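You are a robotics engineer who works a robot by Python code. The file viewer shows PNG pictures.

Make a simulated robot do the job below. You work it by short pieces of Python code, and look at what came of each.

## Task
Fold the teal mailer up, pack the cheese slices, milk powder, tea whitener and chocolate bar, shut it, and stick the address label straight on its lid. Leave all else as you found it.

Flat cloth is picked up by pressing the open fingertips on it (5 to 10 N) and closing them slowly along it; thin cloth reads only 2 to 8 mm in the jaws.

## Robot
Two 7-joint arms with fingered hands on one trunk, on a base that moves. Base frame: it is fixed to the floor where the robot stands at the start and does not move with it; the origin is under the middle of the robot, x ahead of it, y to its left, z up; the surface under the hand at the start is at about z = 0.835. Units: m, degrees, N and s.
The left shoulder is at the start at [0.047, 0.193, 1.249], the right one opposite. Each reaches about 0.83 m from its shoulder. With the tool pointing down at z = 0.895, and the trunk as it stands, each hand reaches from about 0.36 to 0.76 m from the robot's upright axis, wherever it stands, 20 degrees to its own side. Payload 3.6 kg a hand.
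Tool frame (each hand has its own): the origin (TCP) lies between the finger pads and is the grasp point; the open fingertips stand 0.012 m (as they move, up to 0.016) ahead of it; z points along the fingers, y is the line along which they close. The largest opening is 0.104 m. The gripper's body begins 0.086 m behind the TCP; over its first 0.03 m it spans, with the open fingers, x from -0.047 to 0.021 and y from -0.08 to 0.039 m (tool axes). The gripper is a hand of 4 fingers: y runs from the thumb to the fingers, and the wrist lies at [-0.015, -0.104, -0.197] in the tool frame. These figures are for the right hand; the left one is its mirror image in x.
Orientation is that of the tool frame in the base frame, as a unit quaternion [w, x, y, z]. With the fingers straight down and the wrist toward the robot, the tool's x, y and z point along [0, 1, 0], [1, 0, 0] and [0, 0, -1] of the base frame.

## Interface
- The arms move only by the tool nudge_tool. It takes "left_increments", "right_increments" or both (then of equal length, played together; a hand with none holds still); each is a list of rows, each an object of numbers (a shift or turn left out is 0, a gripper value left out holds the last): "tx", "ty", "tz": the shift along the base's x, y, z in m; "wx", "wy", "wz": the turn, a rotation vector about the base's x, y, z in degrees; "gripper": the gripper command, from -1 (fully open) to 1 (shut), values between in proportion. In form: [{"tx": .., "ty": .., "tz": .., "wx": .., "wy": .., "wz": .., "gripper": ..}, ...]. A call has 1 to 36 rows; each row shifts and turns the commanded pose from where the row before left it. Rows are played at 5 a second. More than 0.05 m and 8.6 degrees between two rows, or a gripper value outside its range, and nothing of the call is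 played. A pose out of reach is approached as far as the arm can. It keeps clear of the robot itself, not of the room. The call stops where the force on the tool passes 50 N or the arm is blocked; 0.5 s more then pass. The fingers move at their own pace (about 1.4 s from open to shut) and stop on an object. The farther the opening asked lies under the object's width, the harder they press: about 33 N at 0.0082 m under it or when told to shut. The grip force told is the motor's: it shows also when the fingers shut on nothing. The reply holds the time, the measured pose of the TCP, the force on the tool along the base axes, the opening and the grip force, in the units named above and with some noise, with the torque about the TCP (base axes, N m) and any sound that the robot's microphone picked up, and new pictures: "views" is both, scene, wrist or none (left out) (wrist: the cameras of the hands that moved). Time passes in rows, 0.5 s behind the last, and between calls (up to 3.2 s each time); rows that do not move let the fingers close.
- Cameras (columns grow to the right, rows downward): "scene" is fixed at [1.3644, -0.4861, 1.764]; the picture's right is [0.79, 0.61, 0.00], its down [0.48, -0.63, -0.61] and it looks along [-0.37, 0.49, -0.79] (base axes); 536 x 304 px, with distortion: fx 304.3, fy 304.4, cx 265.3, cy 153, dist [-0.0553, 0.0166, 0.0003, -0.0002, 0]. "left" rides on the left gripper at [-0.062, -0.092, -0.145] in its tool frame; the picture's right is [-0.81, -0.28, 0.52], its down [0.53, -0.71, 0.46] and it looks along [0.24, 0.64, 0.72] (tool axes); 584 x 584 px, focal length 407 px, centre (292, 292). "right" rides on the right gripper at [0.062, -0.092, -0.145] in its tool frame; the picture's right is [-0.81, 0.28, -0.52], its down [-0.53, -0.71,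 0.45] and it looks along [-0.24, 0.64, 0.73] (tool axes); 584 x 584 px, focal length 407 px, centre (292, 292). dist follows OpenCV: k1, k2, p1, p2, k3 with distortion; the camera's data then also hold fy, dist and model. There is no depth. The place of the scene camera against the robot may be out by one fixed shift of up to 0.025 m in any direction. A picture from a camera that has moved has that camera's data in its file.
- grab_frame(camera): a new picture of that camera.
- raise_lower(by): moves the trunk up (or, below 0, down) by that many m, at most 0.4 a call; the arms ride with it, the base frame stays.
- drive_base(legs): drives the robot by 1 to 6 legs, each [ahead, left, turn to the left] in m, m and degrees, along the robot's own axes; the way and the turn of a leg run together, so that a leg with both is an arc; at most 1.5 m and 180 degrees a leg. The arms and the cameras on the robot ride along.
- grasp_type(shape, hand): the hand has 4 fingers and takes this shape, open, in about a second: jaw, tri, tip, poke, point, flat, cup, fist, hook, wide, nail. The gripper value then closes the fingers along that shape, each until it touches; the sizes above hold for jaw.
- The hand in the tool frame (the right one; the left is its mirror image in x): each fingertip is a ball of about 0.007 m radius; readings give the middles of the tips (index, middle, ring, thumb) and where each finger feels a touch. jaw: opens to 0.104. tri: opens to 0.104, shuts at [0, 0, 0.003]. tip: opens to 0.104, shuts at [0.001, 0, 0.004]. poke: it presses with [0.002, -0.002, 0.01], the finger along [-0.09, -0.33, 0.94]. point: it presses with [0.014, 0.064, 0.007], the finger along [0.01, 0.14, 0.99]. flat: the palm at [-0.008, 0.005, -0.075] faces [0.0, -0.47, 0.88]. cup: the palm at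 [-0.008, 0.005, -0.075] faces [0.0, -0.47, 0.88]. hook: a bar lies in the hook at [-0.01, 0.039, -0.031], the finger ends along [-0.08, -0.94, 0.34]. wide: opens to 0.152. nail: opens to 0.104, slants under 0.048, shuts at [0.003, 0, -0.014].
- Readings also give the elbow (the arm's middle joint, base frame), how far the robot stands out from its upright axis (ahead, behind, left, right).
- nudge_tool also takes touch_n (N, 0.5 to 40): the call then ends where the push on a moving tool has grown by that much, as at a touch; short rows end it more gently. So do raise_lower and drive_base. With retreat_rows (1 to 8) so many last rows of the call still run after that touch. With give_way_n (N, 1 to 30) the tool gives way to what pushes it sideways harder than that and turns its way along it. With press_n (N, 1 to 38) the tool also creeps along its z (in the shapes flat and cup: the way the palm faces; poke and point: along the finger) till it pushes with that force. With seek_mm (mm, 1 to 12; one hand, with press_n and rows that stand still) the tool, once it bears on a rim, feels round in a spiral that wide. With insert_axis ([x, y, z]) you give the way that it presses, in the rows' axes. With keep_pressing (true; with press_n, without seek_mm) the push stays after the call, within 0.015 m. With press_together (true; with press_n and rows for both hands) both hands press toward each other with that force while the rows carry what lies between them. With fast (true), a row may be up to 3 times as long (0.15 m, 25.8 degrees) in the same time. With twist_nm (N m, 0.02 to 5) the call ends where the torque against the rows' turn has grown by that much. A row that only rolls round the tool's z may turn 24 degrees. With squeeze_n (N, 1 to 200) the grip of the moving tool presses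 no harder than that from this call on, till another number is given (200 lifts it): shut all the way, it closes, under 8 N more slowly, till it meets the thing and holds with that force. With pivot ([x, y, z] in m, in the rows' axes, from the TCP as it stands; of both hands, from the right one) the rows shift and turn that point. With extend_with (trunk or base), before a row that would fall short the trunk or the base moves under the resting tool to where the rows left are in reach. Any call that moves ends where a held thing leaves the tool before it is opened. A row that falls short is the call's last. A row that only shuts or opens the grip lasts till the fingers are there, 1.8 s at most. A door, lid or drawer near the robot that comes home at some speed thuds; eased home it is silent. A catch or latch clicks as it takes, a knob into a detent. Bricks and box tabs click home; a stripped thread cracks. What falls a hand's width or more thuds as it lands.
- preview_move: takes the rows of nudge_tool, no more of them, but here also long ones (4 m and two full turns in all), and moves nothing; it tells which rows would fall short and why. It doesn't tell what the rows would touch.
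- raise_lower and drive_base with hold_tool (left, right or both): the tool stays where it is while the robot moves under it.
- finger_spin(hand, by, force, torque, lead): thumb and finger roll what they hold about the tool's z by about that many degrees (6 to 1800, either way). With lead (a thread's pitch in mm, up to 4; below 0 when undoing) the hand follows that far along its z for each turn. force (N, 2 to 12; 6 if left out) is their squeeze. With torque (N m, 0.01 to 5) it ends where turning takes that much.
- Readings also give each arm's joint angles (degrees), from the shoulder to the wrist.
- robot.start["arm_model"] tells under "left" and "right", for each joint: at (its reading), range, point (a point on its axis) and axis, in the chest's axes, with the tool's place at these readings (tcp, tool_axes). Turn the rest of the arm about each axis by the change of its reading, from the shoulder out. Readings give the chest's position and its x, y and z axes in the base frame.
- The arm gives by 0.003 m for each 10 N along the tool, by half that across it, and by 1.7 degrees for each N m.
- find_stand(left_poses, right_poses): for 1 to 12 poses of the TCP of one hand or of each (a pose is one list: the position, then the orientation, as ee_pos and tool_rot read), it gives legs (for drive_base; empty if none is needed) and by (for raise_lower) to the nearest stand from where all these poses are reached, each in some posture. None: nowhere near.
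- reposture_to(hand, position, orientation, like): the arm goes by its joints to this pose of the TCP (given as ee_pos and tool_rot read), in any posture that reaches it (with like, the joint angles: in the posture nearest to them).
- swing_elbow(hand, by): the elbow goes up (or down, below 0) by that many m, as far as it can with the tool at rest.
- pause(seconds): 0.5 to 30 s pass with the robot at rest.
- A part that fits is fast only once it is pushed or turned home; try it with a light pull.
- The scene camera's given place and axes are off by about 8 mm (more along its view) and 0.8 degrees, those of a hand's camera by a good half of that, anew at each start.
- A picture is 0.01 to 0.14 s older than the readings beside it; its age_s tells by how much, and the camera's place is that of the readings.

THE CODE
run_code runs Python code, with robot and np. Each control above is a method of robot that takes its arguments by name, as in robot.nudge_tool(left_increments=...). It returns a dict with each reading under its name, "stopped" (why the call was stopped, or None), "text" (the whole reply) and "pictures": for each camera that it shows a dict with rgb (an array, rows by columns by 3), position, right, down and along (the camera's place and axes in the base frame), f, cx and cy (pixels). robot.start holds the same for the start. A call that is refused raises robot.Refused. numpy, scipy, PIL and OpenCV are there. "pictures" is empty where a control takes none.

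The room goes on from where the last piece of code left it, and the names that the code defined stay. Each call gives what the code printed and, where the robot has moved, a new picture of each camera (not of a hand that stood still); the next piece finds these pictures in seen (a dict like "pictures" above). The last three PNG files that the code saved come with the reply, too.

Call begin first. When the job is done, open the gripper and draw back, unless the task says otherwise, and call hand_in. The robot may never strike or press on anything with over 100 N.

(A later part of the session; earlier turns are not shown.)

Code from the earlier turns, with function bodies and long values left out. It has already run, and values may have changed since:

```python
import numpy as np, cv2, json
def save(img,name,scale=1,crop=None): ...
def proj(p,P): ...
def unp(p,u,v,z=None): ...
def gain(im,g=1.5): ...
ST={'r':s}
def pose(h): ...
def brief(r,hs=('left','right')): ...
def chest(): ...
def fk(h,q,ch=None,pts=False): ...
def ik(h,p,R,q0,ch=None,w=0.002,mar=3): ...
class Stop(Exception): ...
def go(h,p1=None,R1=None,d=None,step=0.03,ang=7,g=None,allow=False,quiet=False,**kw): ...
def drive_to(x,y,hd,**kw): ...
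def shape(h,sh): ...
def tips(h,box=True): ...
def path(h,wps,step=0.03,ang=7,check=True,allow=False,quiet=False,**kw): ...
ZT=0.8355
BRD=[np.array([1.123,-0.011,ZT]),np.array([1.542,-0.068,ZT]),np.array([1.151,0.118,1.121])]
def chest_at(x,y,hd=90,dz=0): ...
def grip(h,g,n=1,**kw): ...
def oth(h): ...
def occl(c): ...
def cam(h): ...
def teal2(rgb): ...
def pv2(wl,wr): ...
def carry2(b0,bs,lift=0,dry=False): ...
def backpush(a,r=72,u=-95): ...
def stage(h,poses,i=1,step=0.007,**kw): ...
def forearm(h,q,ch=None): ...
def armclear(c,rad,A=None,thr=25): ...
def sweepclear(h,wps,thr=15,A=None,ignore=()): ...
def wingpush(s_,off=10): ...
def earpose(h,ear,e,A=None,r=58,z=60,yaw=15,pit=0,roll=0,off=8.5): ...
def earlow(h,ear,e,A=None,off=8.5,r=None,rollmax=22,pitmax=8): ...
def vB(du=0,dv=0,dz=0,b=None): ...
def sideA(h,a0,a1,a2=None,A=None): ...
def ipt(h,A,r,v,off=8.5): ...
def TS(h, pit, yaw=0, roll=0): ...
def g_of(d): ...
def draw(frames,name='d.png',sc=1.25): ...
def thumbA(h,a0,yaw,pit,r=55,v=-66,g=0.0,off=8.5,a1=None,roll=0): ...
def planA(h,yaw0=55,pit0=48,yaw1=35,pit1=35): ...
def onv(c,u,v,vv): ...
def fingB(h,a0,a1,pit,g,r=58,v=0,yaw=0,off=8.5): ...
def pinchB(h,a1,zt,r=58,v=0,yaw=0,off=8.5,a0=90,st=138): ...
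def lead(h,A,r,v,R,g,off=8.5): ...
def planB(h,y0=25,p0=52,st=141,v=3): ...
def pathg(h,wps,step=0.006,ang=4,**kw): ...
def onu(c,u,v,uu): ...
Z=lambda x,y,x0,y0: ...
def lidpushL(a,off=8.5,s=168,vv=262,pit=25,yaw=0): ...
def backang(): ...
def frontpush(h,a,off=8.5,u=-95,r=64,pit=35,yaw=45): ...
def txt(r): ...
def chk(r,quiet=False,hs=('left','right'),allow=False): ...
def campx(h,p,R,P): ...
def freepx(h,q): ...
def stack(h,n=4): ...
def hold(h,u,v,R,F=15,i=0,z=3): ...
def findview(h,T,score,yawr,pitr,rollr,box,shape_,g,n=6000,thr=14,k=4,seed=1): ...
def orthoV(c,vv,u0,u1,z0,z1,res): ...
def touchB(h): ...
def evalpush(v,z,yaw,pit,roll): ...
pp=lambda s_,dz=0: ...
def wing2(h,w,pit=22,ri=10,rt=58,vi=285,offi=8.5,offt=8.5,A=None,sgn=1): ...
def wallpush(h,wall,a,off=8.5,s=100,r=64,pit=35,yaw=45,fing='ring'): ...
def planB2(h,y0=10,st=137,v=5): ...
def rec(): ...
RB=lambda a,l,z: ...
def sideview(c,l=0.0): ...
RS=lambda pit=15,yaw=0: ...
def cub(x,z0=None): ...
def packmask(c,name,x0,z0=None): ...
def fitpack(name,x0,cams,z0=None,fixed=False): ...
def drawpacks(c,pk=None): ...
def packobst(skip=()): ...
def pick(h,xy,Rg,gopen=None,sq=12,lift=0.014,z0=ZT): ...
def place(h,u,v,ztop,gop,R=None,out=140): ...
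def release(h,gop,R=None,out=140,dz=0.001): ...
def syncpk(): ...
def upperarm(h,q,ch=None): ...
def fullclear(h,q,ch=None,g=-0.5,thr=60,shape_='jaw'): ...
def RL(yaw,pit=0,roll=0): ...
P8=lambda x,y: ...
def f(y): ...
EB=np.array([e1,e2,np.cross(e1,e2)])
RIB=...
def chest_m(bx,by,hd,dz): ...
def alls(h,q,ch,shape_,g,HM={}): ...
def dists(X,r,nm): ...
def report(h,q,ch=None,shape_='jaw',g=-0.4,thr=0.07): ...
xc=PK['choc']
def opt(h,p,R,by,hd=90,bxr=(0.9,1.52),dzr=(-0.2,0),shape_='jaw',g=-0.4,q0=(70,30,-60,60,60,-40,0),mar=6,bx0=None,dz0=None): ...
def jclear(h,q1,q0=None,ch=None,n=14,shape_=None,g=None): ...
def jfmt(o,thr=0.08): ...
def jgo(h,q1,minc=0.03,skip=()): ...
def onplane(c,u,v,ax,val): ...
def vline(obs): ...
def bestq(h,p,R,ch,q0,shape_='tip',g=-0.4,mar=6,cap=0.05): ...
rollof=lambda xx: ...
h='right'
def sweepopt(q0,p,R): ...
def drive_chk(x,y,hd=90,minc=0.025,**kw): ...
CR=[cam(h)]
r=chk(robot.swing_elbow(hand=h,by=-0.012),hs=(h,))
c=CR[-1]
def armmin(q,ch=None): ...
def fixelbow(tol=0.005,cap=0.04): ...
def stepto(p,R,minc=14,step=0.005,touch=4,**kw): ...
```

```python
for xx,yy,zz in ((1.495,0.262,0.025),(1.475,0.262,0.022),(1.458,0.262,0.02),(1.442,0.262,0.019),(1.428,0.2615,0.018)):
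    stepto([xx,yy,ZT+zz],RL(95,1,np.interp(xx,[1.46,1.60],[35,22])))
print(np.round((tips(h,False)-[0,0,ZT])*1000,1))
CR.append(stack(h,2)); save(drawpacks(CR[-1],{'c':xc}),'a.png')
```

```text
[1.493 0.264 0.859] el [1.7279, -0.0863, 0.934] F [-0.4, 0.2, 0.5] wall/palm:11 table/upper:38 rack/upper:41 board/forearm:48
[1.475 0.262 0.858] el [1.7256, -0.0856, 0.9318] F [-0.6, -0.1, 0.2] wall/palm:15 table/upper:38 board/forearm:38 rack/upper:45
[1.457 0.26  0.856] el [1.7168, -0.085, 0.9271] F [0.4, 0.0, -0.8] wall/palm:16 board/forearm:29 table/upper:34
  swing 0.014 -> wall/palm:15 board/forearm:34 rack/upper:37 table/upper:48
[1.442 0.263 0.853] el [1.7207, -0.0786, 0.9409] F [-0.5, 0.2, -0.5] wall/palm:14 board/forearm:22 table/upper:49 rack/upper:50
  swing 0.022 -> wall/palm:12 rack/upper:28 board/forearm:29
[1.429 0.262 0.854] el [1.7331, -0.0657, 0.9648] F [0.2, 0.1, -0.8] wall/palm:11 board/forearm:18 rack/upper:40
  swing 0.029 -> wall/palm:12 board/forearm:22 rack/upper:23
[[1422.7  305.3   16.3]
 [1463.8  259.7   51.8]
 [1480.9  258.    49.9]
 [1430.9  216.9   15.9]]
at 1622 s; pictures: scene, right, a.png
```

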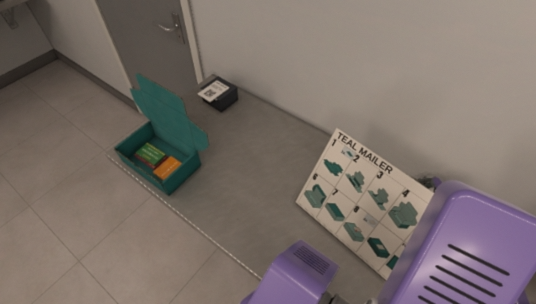

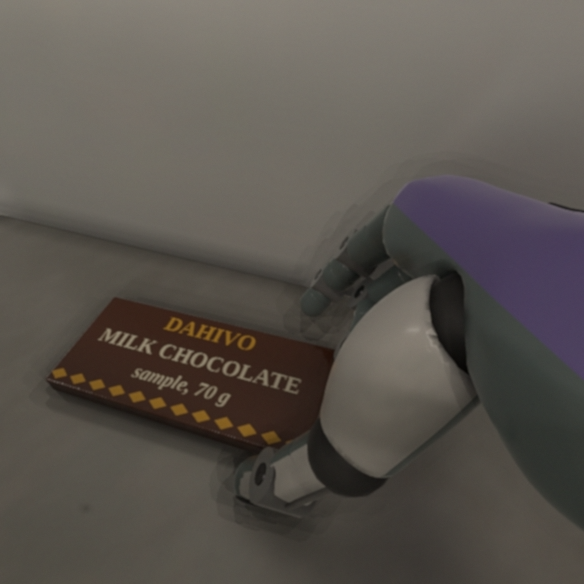

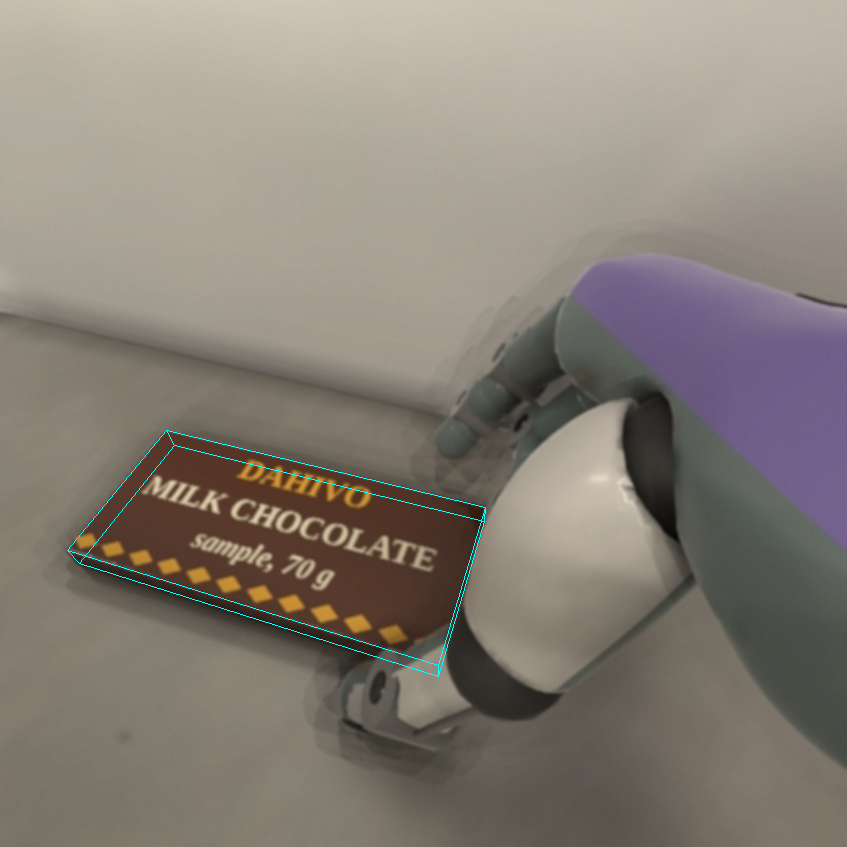

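```python
R=RL(94,1,35)
go(h,[1.4265,0.2615,ZT+0.004],R,step=0.0015,touch_n=2,allow=True); print(np.round((tips(h,False)-[0,0,ZT])*1000,1)[[0,3]],report(h,ST['r']['right_joint angles'],None,'tip',thr=0.05))
r=grip(h,1,1,squeeze_n=10); r=chk(robot.pause(seconds=0.8),hs=(h,)); print(np.round((tips(h,False)-[0,0,ZT])*1000,1)[[0,3]])
CR.append(stack(h,2)); save(drawpacks(CR[-1],{'c':xc}),'a.png')
```

```text
R p [1.4277 0.2628 0.8471] F [-0.9, -0.2, 0.0] T [-0.02, 0.02, 0.01] w 0.0758 gf 0.1 J [95.7, 17.1, -65.6, 68.7, 56.4, -45.4, 54.5]
STOPPED: stopped in row 8 (right hand): the force on the tool changed by as much as was asked; the commanded pose now lies on the row's line, as far along as the tool got
  > right_touch: [-, -, -, [-0.005, -0.049, 0.0113]]
  > right joints allow a turn about the tool's z of: [70.0, -20.0]
  > stops so far: 2, the hardest at 54 N
  > stopped in row 8 (right hand): the force on the tool changed by as much as was asked; the commanded pose now lies on the row's line, as far along as the tool got
[[1421.6  306.6    9.1]
 [1429.2  218.2    8.7]] wall/palm:13 board/forearm:21 rack/upper:25 table/palm:46
R p [1.4278 0.2627 0.847 ] F [0.0, -0.5, 0.4] T [-0.01, 0.03, 0.0] w 0.048 gf 9.6 J [95.6, 17.2, -65.6, 68.8, 56.4, -45.4, 54.4]
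  > left_mean force: [-0.06, 0.04, -0.02]
  > right_mean force: [0.01, -0.88, 0.63]
  > right_touch: [[-0.0003, 0.0238, 0.004], -, -, [-0.0003, -0.0317, 0.0044]]
  > stops so far: 2, the hardest at 54 N
[[1423.5  290.3    8.9]
 [1428.3  226.7    8.8]]
at 1627 s; pictures: scene, right, a.png
```

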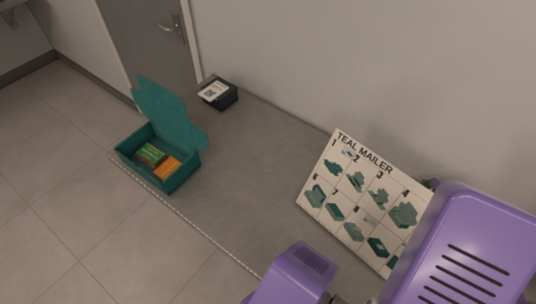

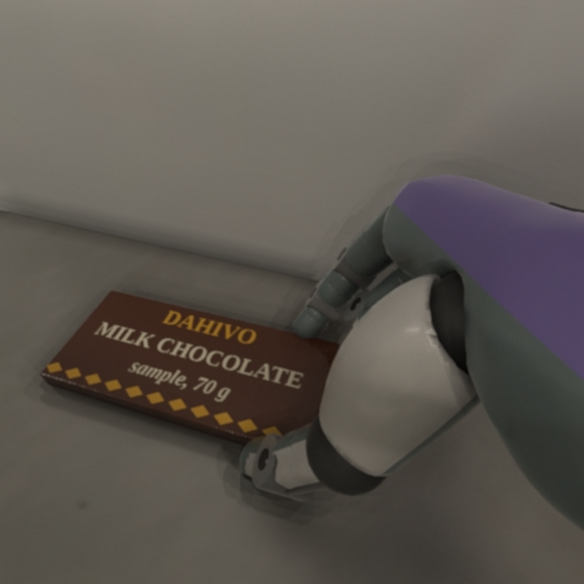

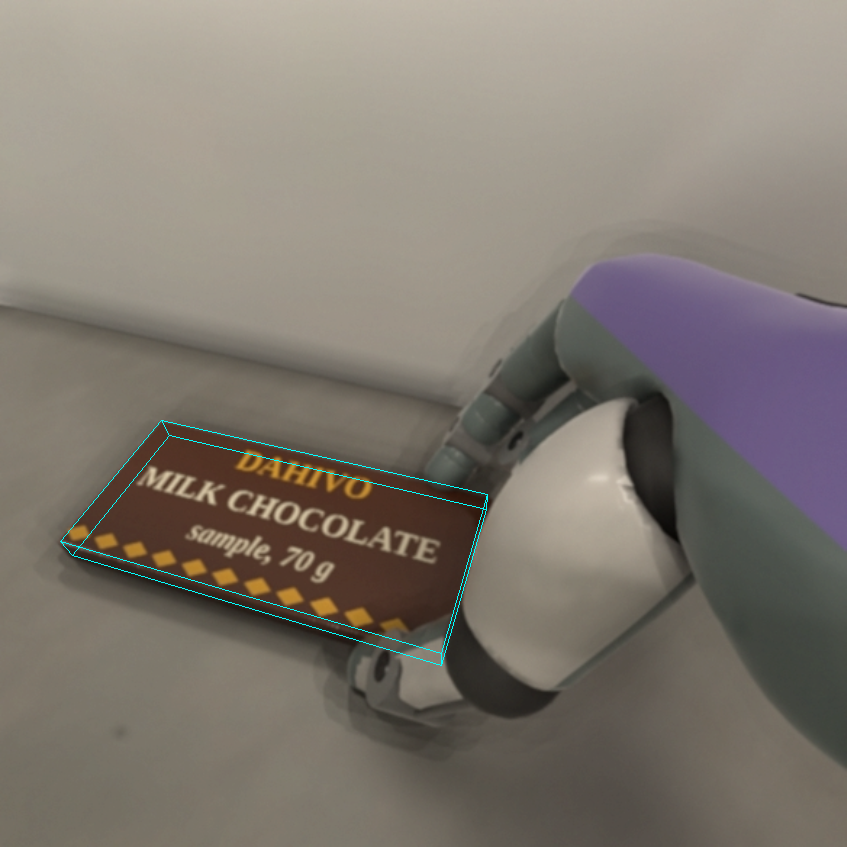

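```python
z0=pose(h)[0][2]+0.0025
for xx,yy in ((1.432,0.262),(1.447,0.262),(1.465,0.261),(1.485,0.260),(1.505,0.259)):
    stepto([xx,yy,z0],R,step=0.004); print('   w',ST['r']['right_grip_width'],ST['r']['right_finger_force'])
CR.append(stack(h,2))
```

```text
[1.432 0.262 0.85 ] el [1.7515, -0.0566, 0.9922] F [0.6, 0.8, -0.6] wall/palm:15 rack/upper:19 board/forearm:23 table/palm:49
  swing -0.008 -> wall/palm:15 rack/upper:21 board/forearm:23 table/palm:48
   w 0.0477 9.6
Traceback (most recent call last):
  File "code240", line 3, in <module>
    stepto([xx,yy,z0],R,step=0.004); print('   w',ST['r']['right_grip_width'],ST['r']['right_finger_force'])
    ~~~~~~^^^^^^^^^^^^^^^^^^^^^^^^^
  File "code237", line 13, in stepto
    if armmin(qn)<minc: raise Stop('predicted '+report(h,qn,None,ST['r'][h+'_shape']))
                        ^^^^^^^^^^^^^^^^^^^^^^^^^^^^^^^^^^^^^^^^^^^^^^^^^^^^^^^^^^^^^^
Stop: predicted rack/upper:11 wall/palm:14 board/forearm:33 table/palm:48
at 1628 s; pictures: scene, right
```

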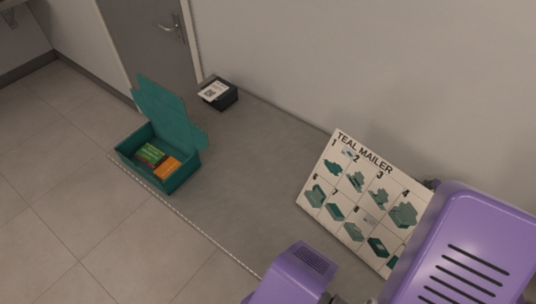

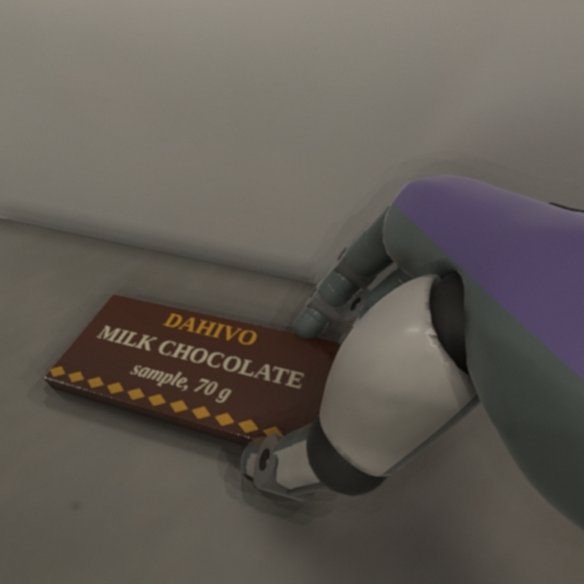

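```python
def preswing(p,R):
    q=np.array(ST['r'][h+'_joint angles']); p0,R0=pose(h)
    t,qb,err=bestq(h,(np.array(p)+p0)/2,R,chest(),q,shape_=ST['r'][h+'_shape'],cap=0.04)
    dz=fk(h,qb,None,True)[2][3][2]-fk(h,q,None,True)[2][3][2]
    if err<0.003 and abs(dz)>0.004:
        r=chk(robot.swing_elbow(hand=h,by=float(np.clip(dz,-0.025,0.025))),True); print('  pre %.3f ->'%dz,report(h,r[h+'_joint angles'],None,r[h+'_shape'],thr=0.05))
for xx,yy in ((1.444,0.262),(1.458,0.262),(1.475,0.262),(1.495,0.262),(1.515,0.262)):
    preswing([xx,yy,z0],R); stepto([xx,yy,z0],R,step=0.004); print('   w',ST['r']['right_grip_width'],ST['r']['right_finger_force'])
CR.append(stack(h,2))
```

```text
pre -0.015 -> wall/palm:15 board/forearm:20 rack/upper:33 table/palm:49
[1.446 0.262 0.85 ] el [1.7502, -0.0676, 0.9645] F [-0.5, -0.5, 0.2] wall/palm:14 rack/upper:23 board/forearm:32 table/palm:48
  swing -0.010 -> wall/palm:14 rack/upper:27 board/forearm:31 table/palm:47
   w 0.0477 9.9
  pre -0.011 -> wall/palm:14 board/forearm:29 rack/upper:32 table/palm:48
[1.457 0.262 0.847] el [1.7464, -0.073, 0.9507] F [-0.5, -0.7, -0.6] wall/palm:15 rack/upper:25 board/forearm:37 table/palm:47
  swing -0.010 -> wall/palm:13 rack/upper:33 board/forearm:35 table/palm:48
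   w 0.0477 10.1
  pre -0.011 -> wall/palm:14 board/forearm:34 rack/upper:39 table/upper:45
[1.475 0.26  0.85 ] el [1.7453, -0.0871, 0.9385] F [0.4, -0.2, -0.5] wall/palm:15 rack/upper:26 table/upper:43 board/forearm:48
  swing -0.007 -> wall/palm:15 rack/upper:33 table/upper:38 board/forearm:45
   w 0.0477 10.1
  pre -0.004 -> wall/palm:15 rack/upper:33 table/upper:38 board/forearm:45
[1.495 0.263 0.848] el [1.7459, -0.0913, 0.9314] F [0.6, 0.3, -0.5] wall/palm:13 rack/upper:23 table/upper:38
  swing -0.006 -> wall/palm:13 rack/upper:31 table/upper:32
   w 0.0477 10.1
[1.516 0.262 0.849] el [1.7515, -0.0951, 0.9257] F [0.3, -0.4, -0.4] wall/palm:14 rack/upper:18 table/upper:32
  swing -0.005 -> wall/palm:14 table/upper:26 rack/upper:29
   w 0.0477 10.3
at 1640 s; pictures: scene, right
```

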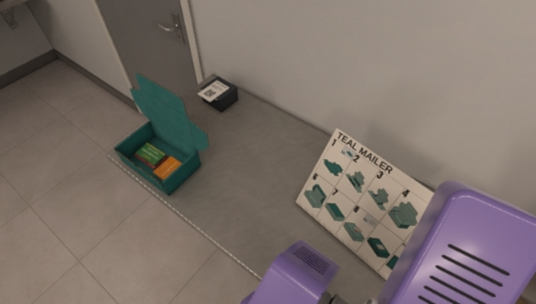

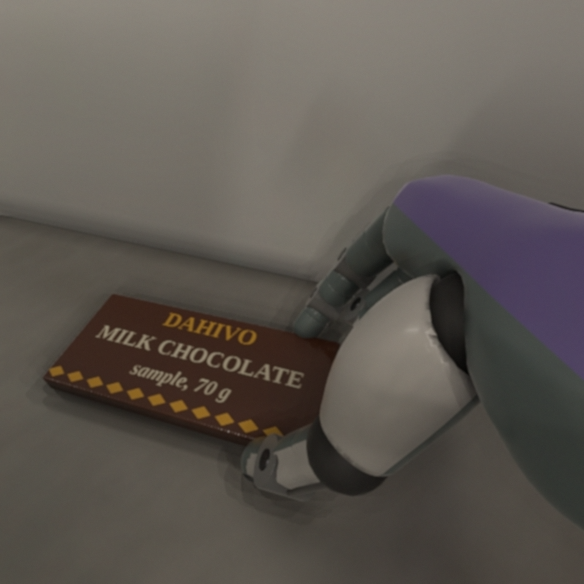

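```python
r=drive_to(1.488,-0.46,90,hold_tool='right'); print(pose(h)[0],r['right_elbow'],report(h,r['right_joint angles'],None,'tip',thr=0.06)); fixelbow()
for xx,yy,yaw in ((1.535,0.259,95),(1.555,0.256,96),(1.575,0.253,97),(1.595,0.25,98),(1.612,0.248,99)):
    Rn=RL(yaw,1,35); preswing([xx,yy,z0],Rn); stepto([xx,yy,z0],Rn,step=0.004); print('   w',ST['r']['right_grip_width'],ST['r']['right_finger_force'])
CR.append(stack(h,2))
```

```text
base [1.4886, -0.4556, 90.3] [0.774, 0.288, 0.48, 0.3]
[1.5155 0.2635 0.8489] [1.7171, -0.1107, 0.9527] wall/palm:12 table/palm:48 rack/upper:53 board/forearm:57
[1.536 0.257 0.851] el [1.7305, -0.1165, 0.952] F [-0.1, -0.6, -0.7] wall/palm:17 rack/upper:40 table/palm:49
   w 0.0477 10.2
[1.553 0.258 0.848] el [1.7404, -0.1206, 0.9485] F [-0.9, 0.1, 0.4] wall/palm:18 rack/upper:31 table/palm:46
   w 0.0477 9.8
[1.575 0.254 0.849] el [1.7504, -0.1239, 0.952] F [-0.6, -0.1, 0.1] rack/upper:18 wall/palm:22 table/palm:47
  swing -0.009 -> wall/palm:20 rack/upper:32 table/palm:48
   w 0.0478 10.2
[1.596 0.248 0.851] el [1.7486, -0.125, 0.9421] F [0.7, -0.2, -0.4] rack/forearm:19 wall/palm:24 table/palm:47
  swing -0.008 -> wall/palm:23 rack/forearm:26 table/upper:46
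   w 0.0478 9.8
Traceback (most recent call last):
  File "code242", line 3, in <module>
    Rn=RL(yaw,1,35); preswing([xx,yy,z0],Rn); stepto([xx,yy,z0],Rn,step=0.004); print('   w',ST['r']['right_grip_width'],ST['r']['right_finger_force'])
                                              ~~~~~~^^^^^^^^^^^^^^^^^^^^^^^^^^
  File "code237", line 13, in stepto
    if armmin(qn)<minc: raise Stop('predicted '+report(h,qn,None,ST['r'][h+'_shape']))
                        ^^^^^^^^^^^^^^^^^^^^^^^^^^^^^^^^^^^^^^^^^^^^^^^^^^^^^^^^^^^^^^
Stop: predicted rack/forearm:14 wall/palm:22 table/palm:48
at 1650 s; pictures: scene, right, left
```

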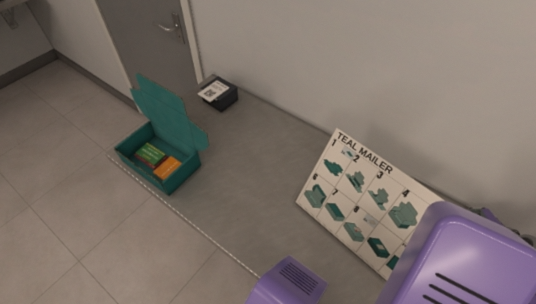

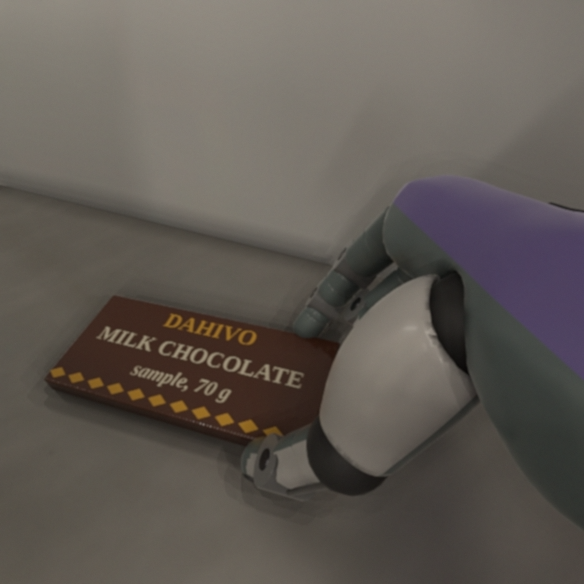

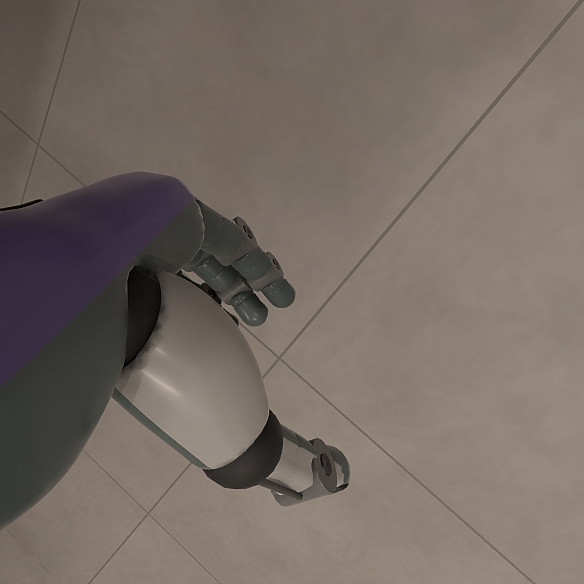

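```python
p,R=pose(h); print(p)
T_=tips(h,False); mid=(T_[0]+T_[3])/2
xc2=np.r_[mid[:2]-0.047*np.array([np.cos(np.radians(7)),np.sin(np.radians(7))]),7,xc[3:]]
c=stack(h,2); save(drawpacks(c,{'c':xc2}),'a.png'); print(xc2)
q=np.array(ST['r']['right_joint angles'])
for by_ in (-0.4556,-0.43):
  for roll in (0,4,8):
    for dx in (0,0.008):
        ch=chest_at(1.4886,by_)
        t,qb,err=bestq(h,np.r_[xc2[0]+dx,xc2[1],ZT+0.012],RL(97,0,roll),ch,q,'jaw',cap=0.045)
        print(by_,roll,dx,round(t),np.round(qb),'%.3f'%err,report(h,qb,ch,'jaw'))
```

```text
[1.5946 0.2495 0.8479]
[  1.54648954   0.23973855   7.         124.19435582  54.22805842
   8.34800382]
-0.4556 0 0 8 [105.  19. -72.  67.  46. -65.  42.] 0.000 board/forearm:8 rack/upper:13 wall/palm:37 rib/cam:41
-0.4556 0 0.008 14 [100.  19. -64.  68.  42. -69.  38.] 0.000 rack/upper:14 board/forearm:14 wall/palm:37 rib/cam:43
-0.4556 4 0 19 [ 97.  17. -58.  67.  41. -68.  36.] 0.000 rack/upper:19 board/forearm:19 wall/palm:36 rib/cam:46
-0.4556 4 0.008 23 [ 94.  16. -50.  68.  37. -71.  32.] 0.000 rack/upper:23 board/forearm:23 wall/palm:36 rib/cam:49
-0.4556 8 0 27 [ 92.  15. -47.  68.  37. -70.  31.] 0.000 rack/upper:27 board/forearm:27 wall/palm:35 rib/cam:53
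-0.4556 8 0.008 31 [ 90.  14. -41.  68.  34. -72.  27.] 0.000 rack/upper:31 board/forearm:31 wall/palm:35 rib/cam:57
-0.43 0 0 12 [ 94.  19. -56.  76.  35. -75.  38.] 0.000 rack/upper:12 board/forearm:12 wall/palm:37 rib/cam:41
-0.43 0 0.008 17 [ 90.  17. -49.  77.  31. -77.  34.] 0.000 rack/upper:17 board/forearm:17 wall/palm:37 rib/cam:43
-0.43 4 0 21 [ 88.  16. -46.  77.  32. -76.  33.] 0.000 rack/upper:21 board/forearm:21 wall/palm:36 rib/cam:46
-0.43 4 0.008 25 [ 86.  15. -41.  77.  29. -78.  30.] 0.000 rack/upper:25 board/forearm:25 wall/palm:36 rib/cam:49 table/upper:61
-0.43 8 0 28 [ 85.  14. -38.  77.  31. -77.  30.] 0.000 rack/upper:28 board/forearm:28 wall/palm:35 rib/cam:53 table/upper:55
-0.43 8 0.008 33 [ 83.  13. -34.  77.  29. -78.  26.] 0.000 rack/upper:33 board/forearm:33 wall/palm:35 table/upper:48 rib/cam:57
at 1650 s; pictures: a.png
```

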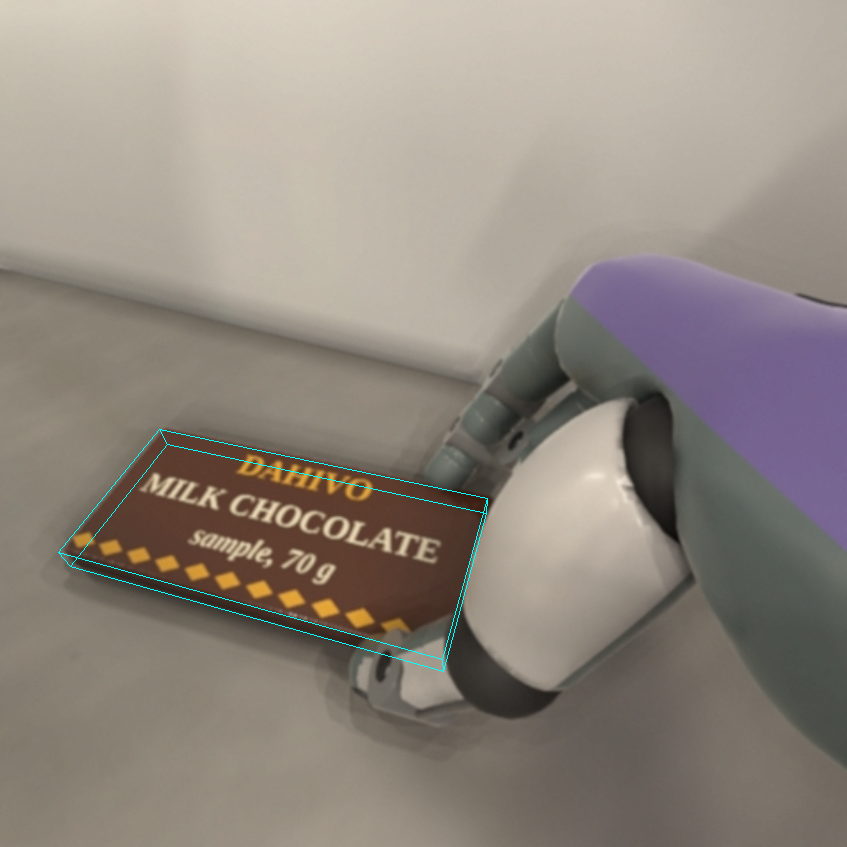

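```python
r=grip(h,-0.35,1); pm=np.r_[mid[:2],ZT+0.018]
for roll in (35,28,21,14,7):
    Rn=RL(97,1,roll); preswing(pm,Rn); stepto(pm,Rn)
Rn=RL(97,0.5,7)
go(h,np.r_[mid[:2]-[0.003,0],ZT+0.004],Rn,step=0.0015,touch_n=2,allow=True,quiet=True); print(np.round((tips(h,False)-[0,0,ZT])*1000,1)[[0,3]],report(h,ST['r']['right_joint angles'],None,'tip',thr=0.05))
r=grip(h,1,1,squeeze_n=10); r=chk(robot.pause(seconds=0.8),hs=(h,)); print(np.round((tips(h,False)-[0,0,ZT])*1000,1)[[0,3]])
c=stack(h,2); save(drawpacks(c,{'c':xc2}),'a.png')
```

```text
pre -0.007 -> wall/palm:23 rack/forearm:33 table/upper:43
[1.592 0.245 0.855] el [1.7237, -0.1238, 0.9367] F [0.5, 0.2, 0.3] wall/palm:27 rack/forearm:33 table/upper:41
[1.595 0.245 0.854] el [1.7366, -0.1272, 0.9412] F [0.1, 0.9, 0.8] wall/palm:27 rack/upper:34 table/upper:45
[1.592 0.244 0.853] el [1.7396, -0.1238, 0.9435] F [0.0, -0.4, 0.5] rack/upper:29 wall/palm:30
[1.594 0.246 0.853] el [1.7363, -0.1191, 0.9462] F [0.0, 0.3, -0.5] wall/palm:30 rack/upper:32
[1.592 0.245 0.854] el [1.7328, -0.1139, 0.9538] F [0.0, 0.1, -0.6] wall/palm:30 rack/upper:38
R p [1.5919 0.2464 0.8465] F [0.8, 0.2, -0.7] T [0.0, -0.01, 0.01] w 0.0727 gf 0.1 J [85.1, 12.1, -27.2, 67.7, 27.7, -74.5, 16.6]
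STOPPED: stopped in row 7 (right hand): the force on the tool changed by as much as was asked; the commanded pose now lies on the row's line, as far along as the tool got
  > right joints allow a turn about the tool's z of: [70.0, -50.0]
  > stops so far: 2, the hardest at 54 N
  > stopped in row 7 (right hand): the force on the tool changed by as much as was asked; the commanded pose now lies on the row's line, as far along as the tool got
[[1586.4  287.5    7.8]
 [1597.5  203.1    7.3]] wall/palm:29 rack/upper:39
R p [1.592  0.2464 0.8465] F [-0.3, -0.2, 0.2] T [0.0, 0.0, 0.04] w 0.0488 gf 10.0 J [85.0, 12.1, -27.2, 67.7, 27.7, -74.5, 16.6]
  > left_mean force: [-0.07, -0.18, -0.13]
  > right_mean force: [0.09, -0.23, 0.05]
  > right_touch: [[-0.0005, 0.0264, 0.0037], -, -, [0.0003, -0.0295, 0.0027]]
  > stops so far: 2, the hardest at 54 N
[[1587.8  276.7    7.7]
 [1595.7  211.7    8. ]]
at 1662 s; pictures: scene, right, a.png
```

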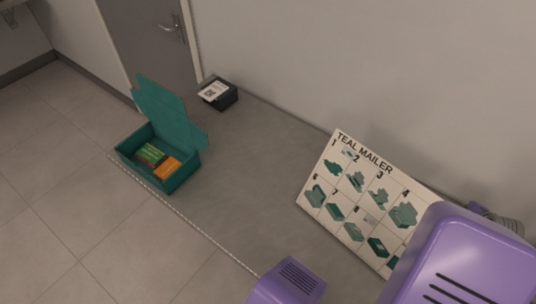

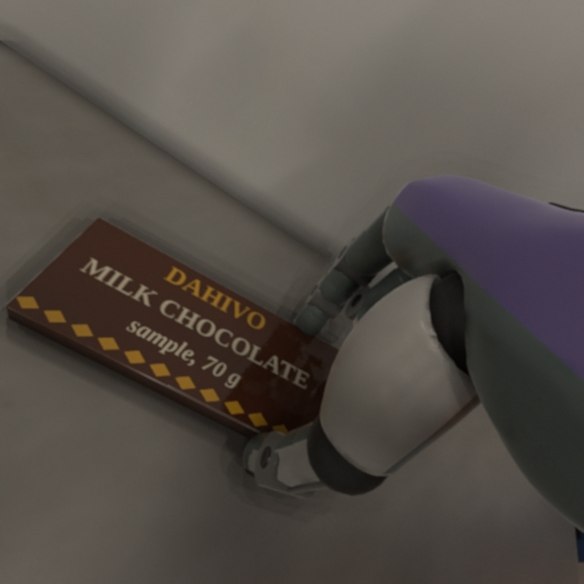

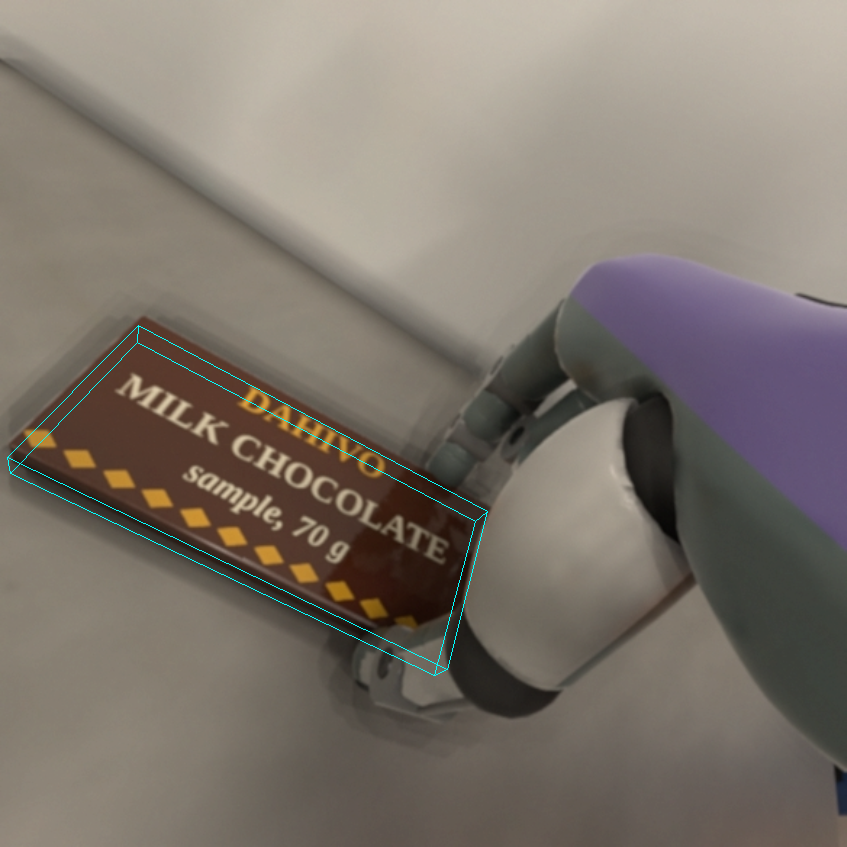

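```python
z0=pose(h)[0][2]+0.002
for xx in (1.612,1.632,1.652,1.672,1.688):
    preswing([xx,0.246,z0],Rn); stepto([xx,0.246,z0],Rn,step=0.004); print('   w',ST['r']['right_grip_width'],ST['r']['right_finger_force'])
r=drive_to(1.488,-0.49,90,touch_n=4); print(pose(h)[0],report(h,r['right_joint angles'],None,'tip',thr=0.06))
T_=tips(h,False); mid=(T_[0]+T_[3])/2
xc2=np.r_[mid[:2]-0.045*np.array([np.cos(np.radians(6.5)),np.sin(np.radians(6.5))]),6.5,xc[3:]]
c=stack(h,2); save(drawpacks(c,{'c':xc2}),'a.png'); print(xc2)
```

```text
[1.612 0.244 0.849] el [1.7386, -0.1178, 0.9558] F [0.1, -0.1, -0.4] rack/upper:28 wall/palm:30
  swing -0.006 -> wall/palm:30 rack/upper:33
   w 0.0478 10.0
  pre -0.006 -> wall/palm:30 rack/upper:44
[1.632 0.244 0.849] el [1.7363, -0.1254, 0.9429] F [-0.1, 0.9, -0.4] rack/upper:32 wall/palm:32
   w 0.0481 10.0
[1.654 0.246 0.846] el [1.7461, -0.1255, 0.9442] F [-0.3, 0.0, 1.0] rack/upper:23 wall/palm:29
  swing -0.006 -> rack/upper:27 wall/palm:29
   w 0.0481 10.5
  pre -0.006 -> wall/palm:29 rack/upper:34 table/upper:48
[1.672 0.247 0.849] el [1.7466, -0.1252, 0.9419] F [-0.8, 0.4, -0.4] rack/upper:24 wall/palm:29 table/upper:49
  swing -0.006 -> wall/palm:29 rack/forearm:31 table/upper:47
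   w 0.0481 10.1
[1.689 0.247 0.848] el [1.7458, -0.1255, 0.9407] F [-0.1, 0.4, -0.1] rack/forearm:19 wall/palm:30 table/upper:49
   w 0.0481 9.8
base [1.4848, -0.4946, 89.8] [0.756, 0.288, 0.48, 0.33]
[1.6918 0.2125 0.8478] rack/forearm:18 table/upper:47
[  1.64766771   0.20552913   6.5        124.19435582  54.22805842
   8.34800382]
at 1674 s; pictures: scene, right, left, a.png
```

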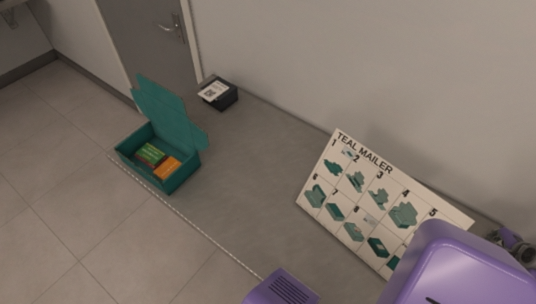

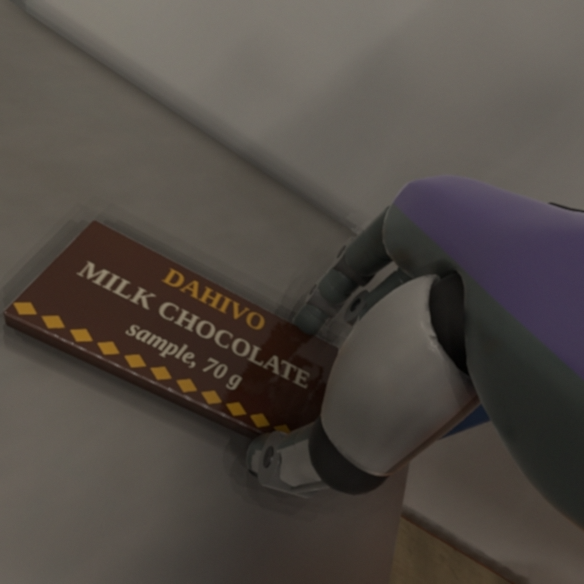

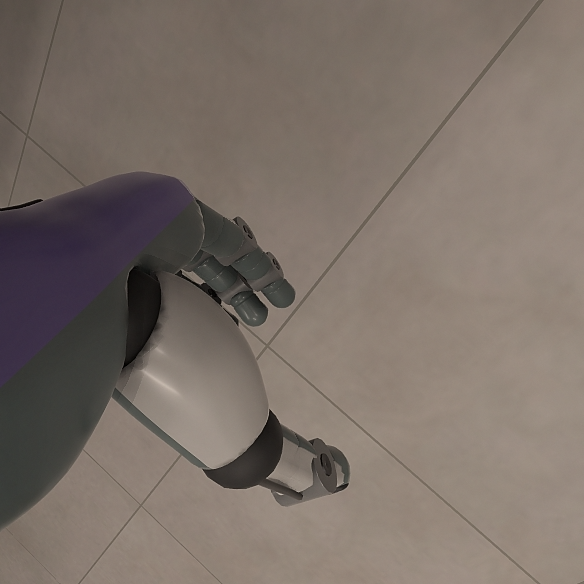

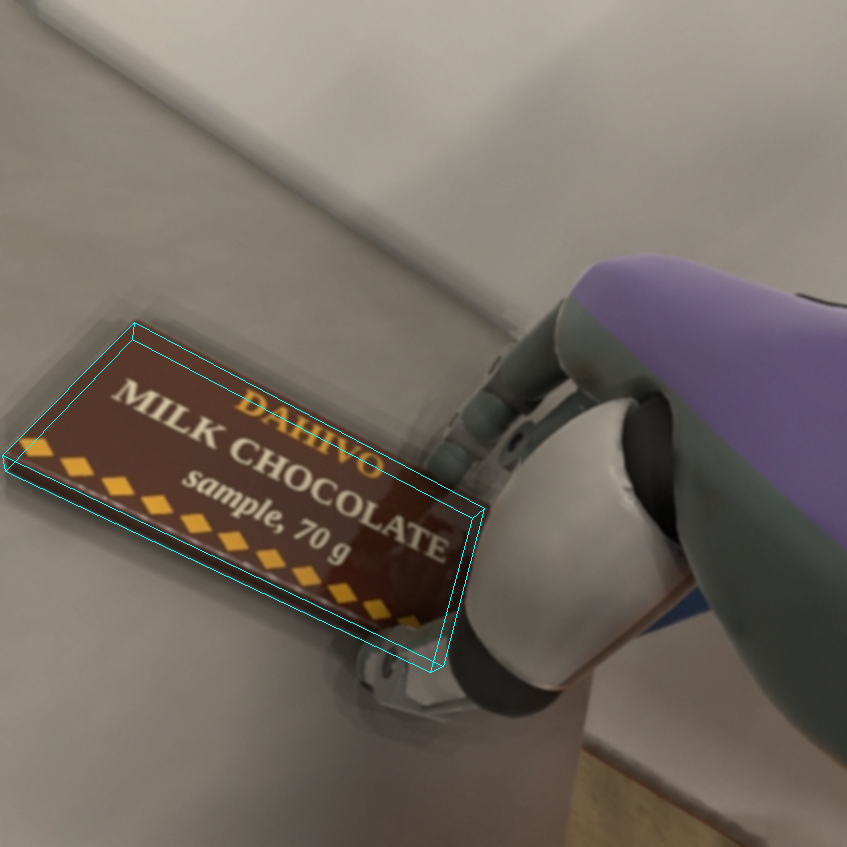

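```python
r=grip(h,-0.35,1); p=pose(h)[0]
stepto(p+[-0.005,0,0.02],Rn)
pc=np.r_[xc2[:2]+[0.001,0],ZT+0.04]; Rg=RL(96.3,0,0)
stepto((pose(h)[0]+pc)/2,RL(96.5,0,3)); stepto(pc,Rg)
shape(h,'tri'); grip(h,-0.35,1)
print(np.round(np.mean([chk(robot.pause(seconds=0.5),True)['right_fingertips'] for i in range(3)],0)*1000,1))
c=stack(h,2); save(drawpacks(c,{'c':xc2}),'a.png')
```

```text
[1.69  0.212 0.868] el [1.7468, -0.1564, 0.9506] F [0.8, -0.4, -0.1] rack/forearm:19
[1.666 0.21  0.872] el [1.7365, -0.1551, 0.9469] F [-0.7, -0.5, -0.2] rack/upper:33
[1.648 0.204 0.876] el [1.7389, -0.1539, 0.9498] F [-0.5, -0.2, 0.3] board/cam:30 rack/upper:33
[[  8.1  43.8   4.5]
 [ -8.4  41.1   4. ]
 [-24.1  -6.2 -55.9]
 [ -0.3 -42.8   3. ]]
at 1684 s; pictures: scene, right, a.png
```

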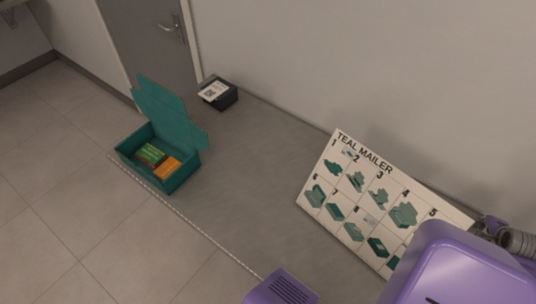

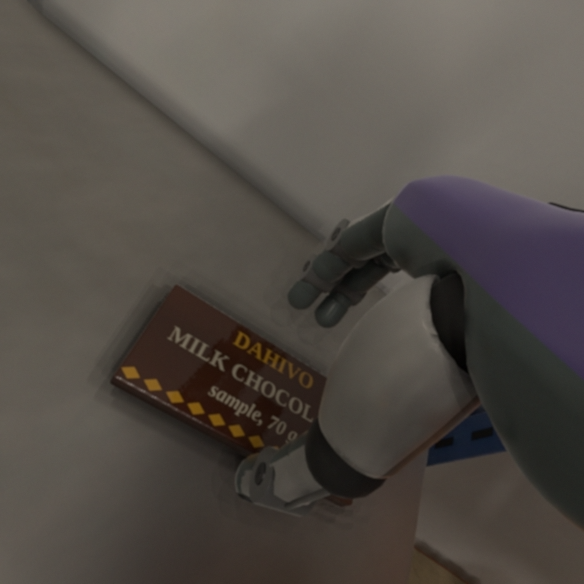

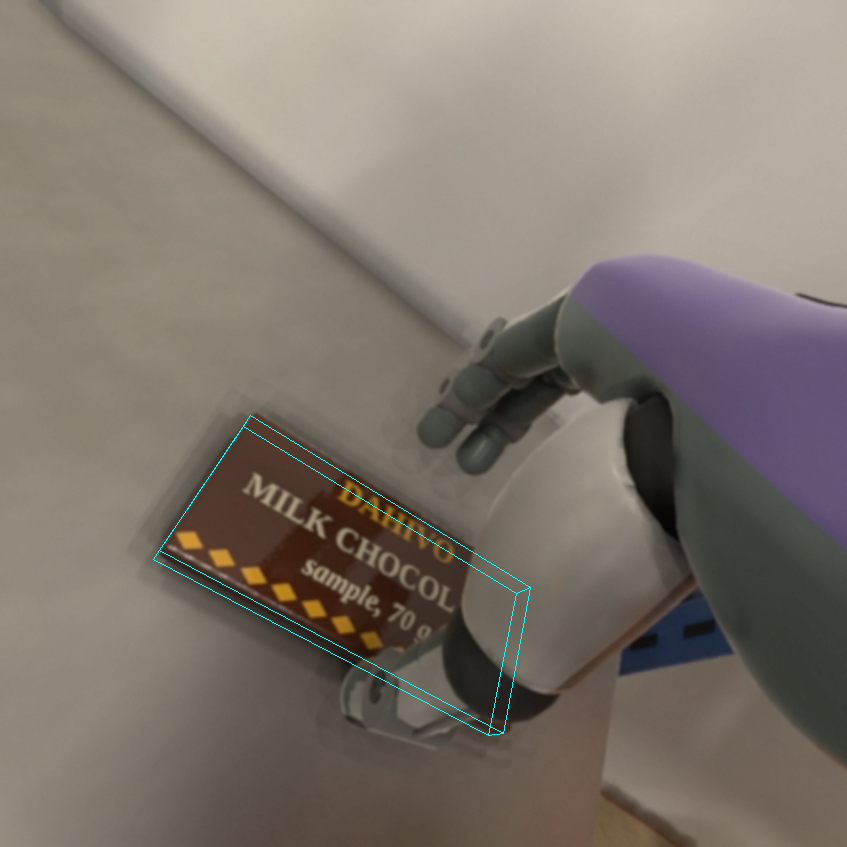

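```python
Rg=RL(96.0,0.8,0); pc=np.r_[xc2[:2]+[0.0015,0.001],ZT+0.02]
stepto(pc,Rg)
go(h,np.r_[pc[:2],ZT+0.004],Rg,step=0.0015,touch_n=3,allow=True,quiet=True); print(np.round((tips(h,False)-[0,0,ZT])*1000,1)[[0,1,3]])
r=grip(h,1,1,squeeze_n=14); r=chk(robot.pause(seconds=0.8),hs=(h,)); print(np.round((tips(h,False)-[0,0,ZT])*1000,1)[[0,1,3]])
c=cam(h)
go(h,d=[0,0,0.012],step=0.003,allow=True,quiet=True); r=chk(robot.pause(seconds=2),hs=(h,))
c2=cam(h); save(np.hstack([gain(c['rgb']),gain(c2['rgb'])]),'a.png',1.45)
```

```text
[1.65  0.208 0.855] el [1.7371, -0.1578, 0.9431] F [-0.9, 0.4, -0.7] rack/upper:34 board/cam:41 table/upper:49
R p [1.6498 0.2056 0.8468] F [0.4, -0.1, 0.0] T [0.01, -0.02, -0.03] w 0.0706 gf 0.0 J [81.8, 12.6, -19.8, 71.8, 19.8, -79.3, 8.9]
STOPPED: stopped in row 9 (right hand): the force on the tool changed by as much as was asked; the commanded pose now lies on the row's line, as far along as the tool got
  > right joints allow a turn about the tool's z of: [80.0, -60.0]
  > stops so far: 2, the hardest at 54 N
  > stopped in row 9 (right hand): the force on the tool changed by as much as was asked; the commanded pose now lies on the row's line, as far along as the tool got
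[[1637.   248.3    7.2]
 [1653.7  247.4    7.7]
 [1654.7  163.1    7.9]]
R p [1.6495 0.2054 0.8471] F [0.2, 0.7, 0.6] T [-0.05, 0.0, 0.01] w 0.0492 gf 14.1 J [81.9, 12.6, -19.8, 71.8, 19.9, -79.4, 8.8]
  > left_mean force: [-0.23, 0.06, 0.05]
  > right_mean force: [0.02, -0.26, 1.11]
  > right_touch: [[0.0082, 0.0258, 0.0039], [-0.0092, 0.0264, 0.0033], -, [0.0001, -0.0301, 0.0039]]
  > stops so far: 2, the hardest at 54 N
[[1637.5  235.4    8.2]
 [1655.   237.2    8.6]
 [1653.4  172.     8.6]]
R p [1.6508 0.2063 0.8577] F [0.0, -0.3, -0.2] T [-0.01, 0.03, 0.02] w 0.0475 gf 13.2 J [83.0, 12.6, -19.6, 72.1, 20.1, -80.7, 8.8]
  > left_mean force: [0.06, 0.13, -0.24]
  > right_mean force: [-0.12, 0.04, -0.92]
  > right_touch: [[0.0086, 0.0267, 0.0043], [-0.0085, 0.0262, 0.0039], -, [-0.0001, -0.0285, 0.0031]]
  > stops so far: 2, the hardest at 54 N
at 1692 s; pictures: scene, right, a.png
```

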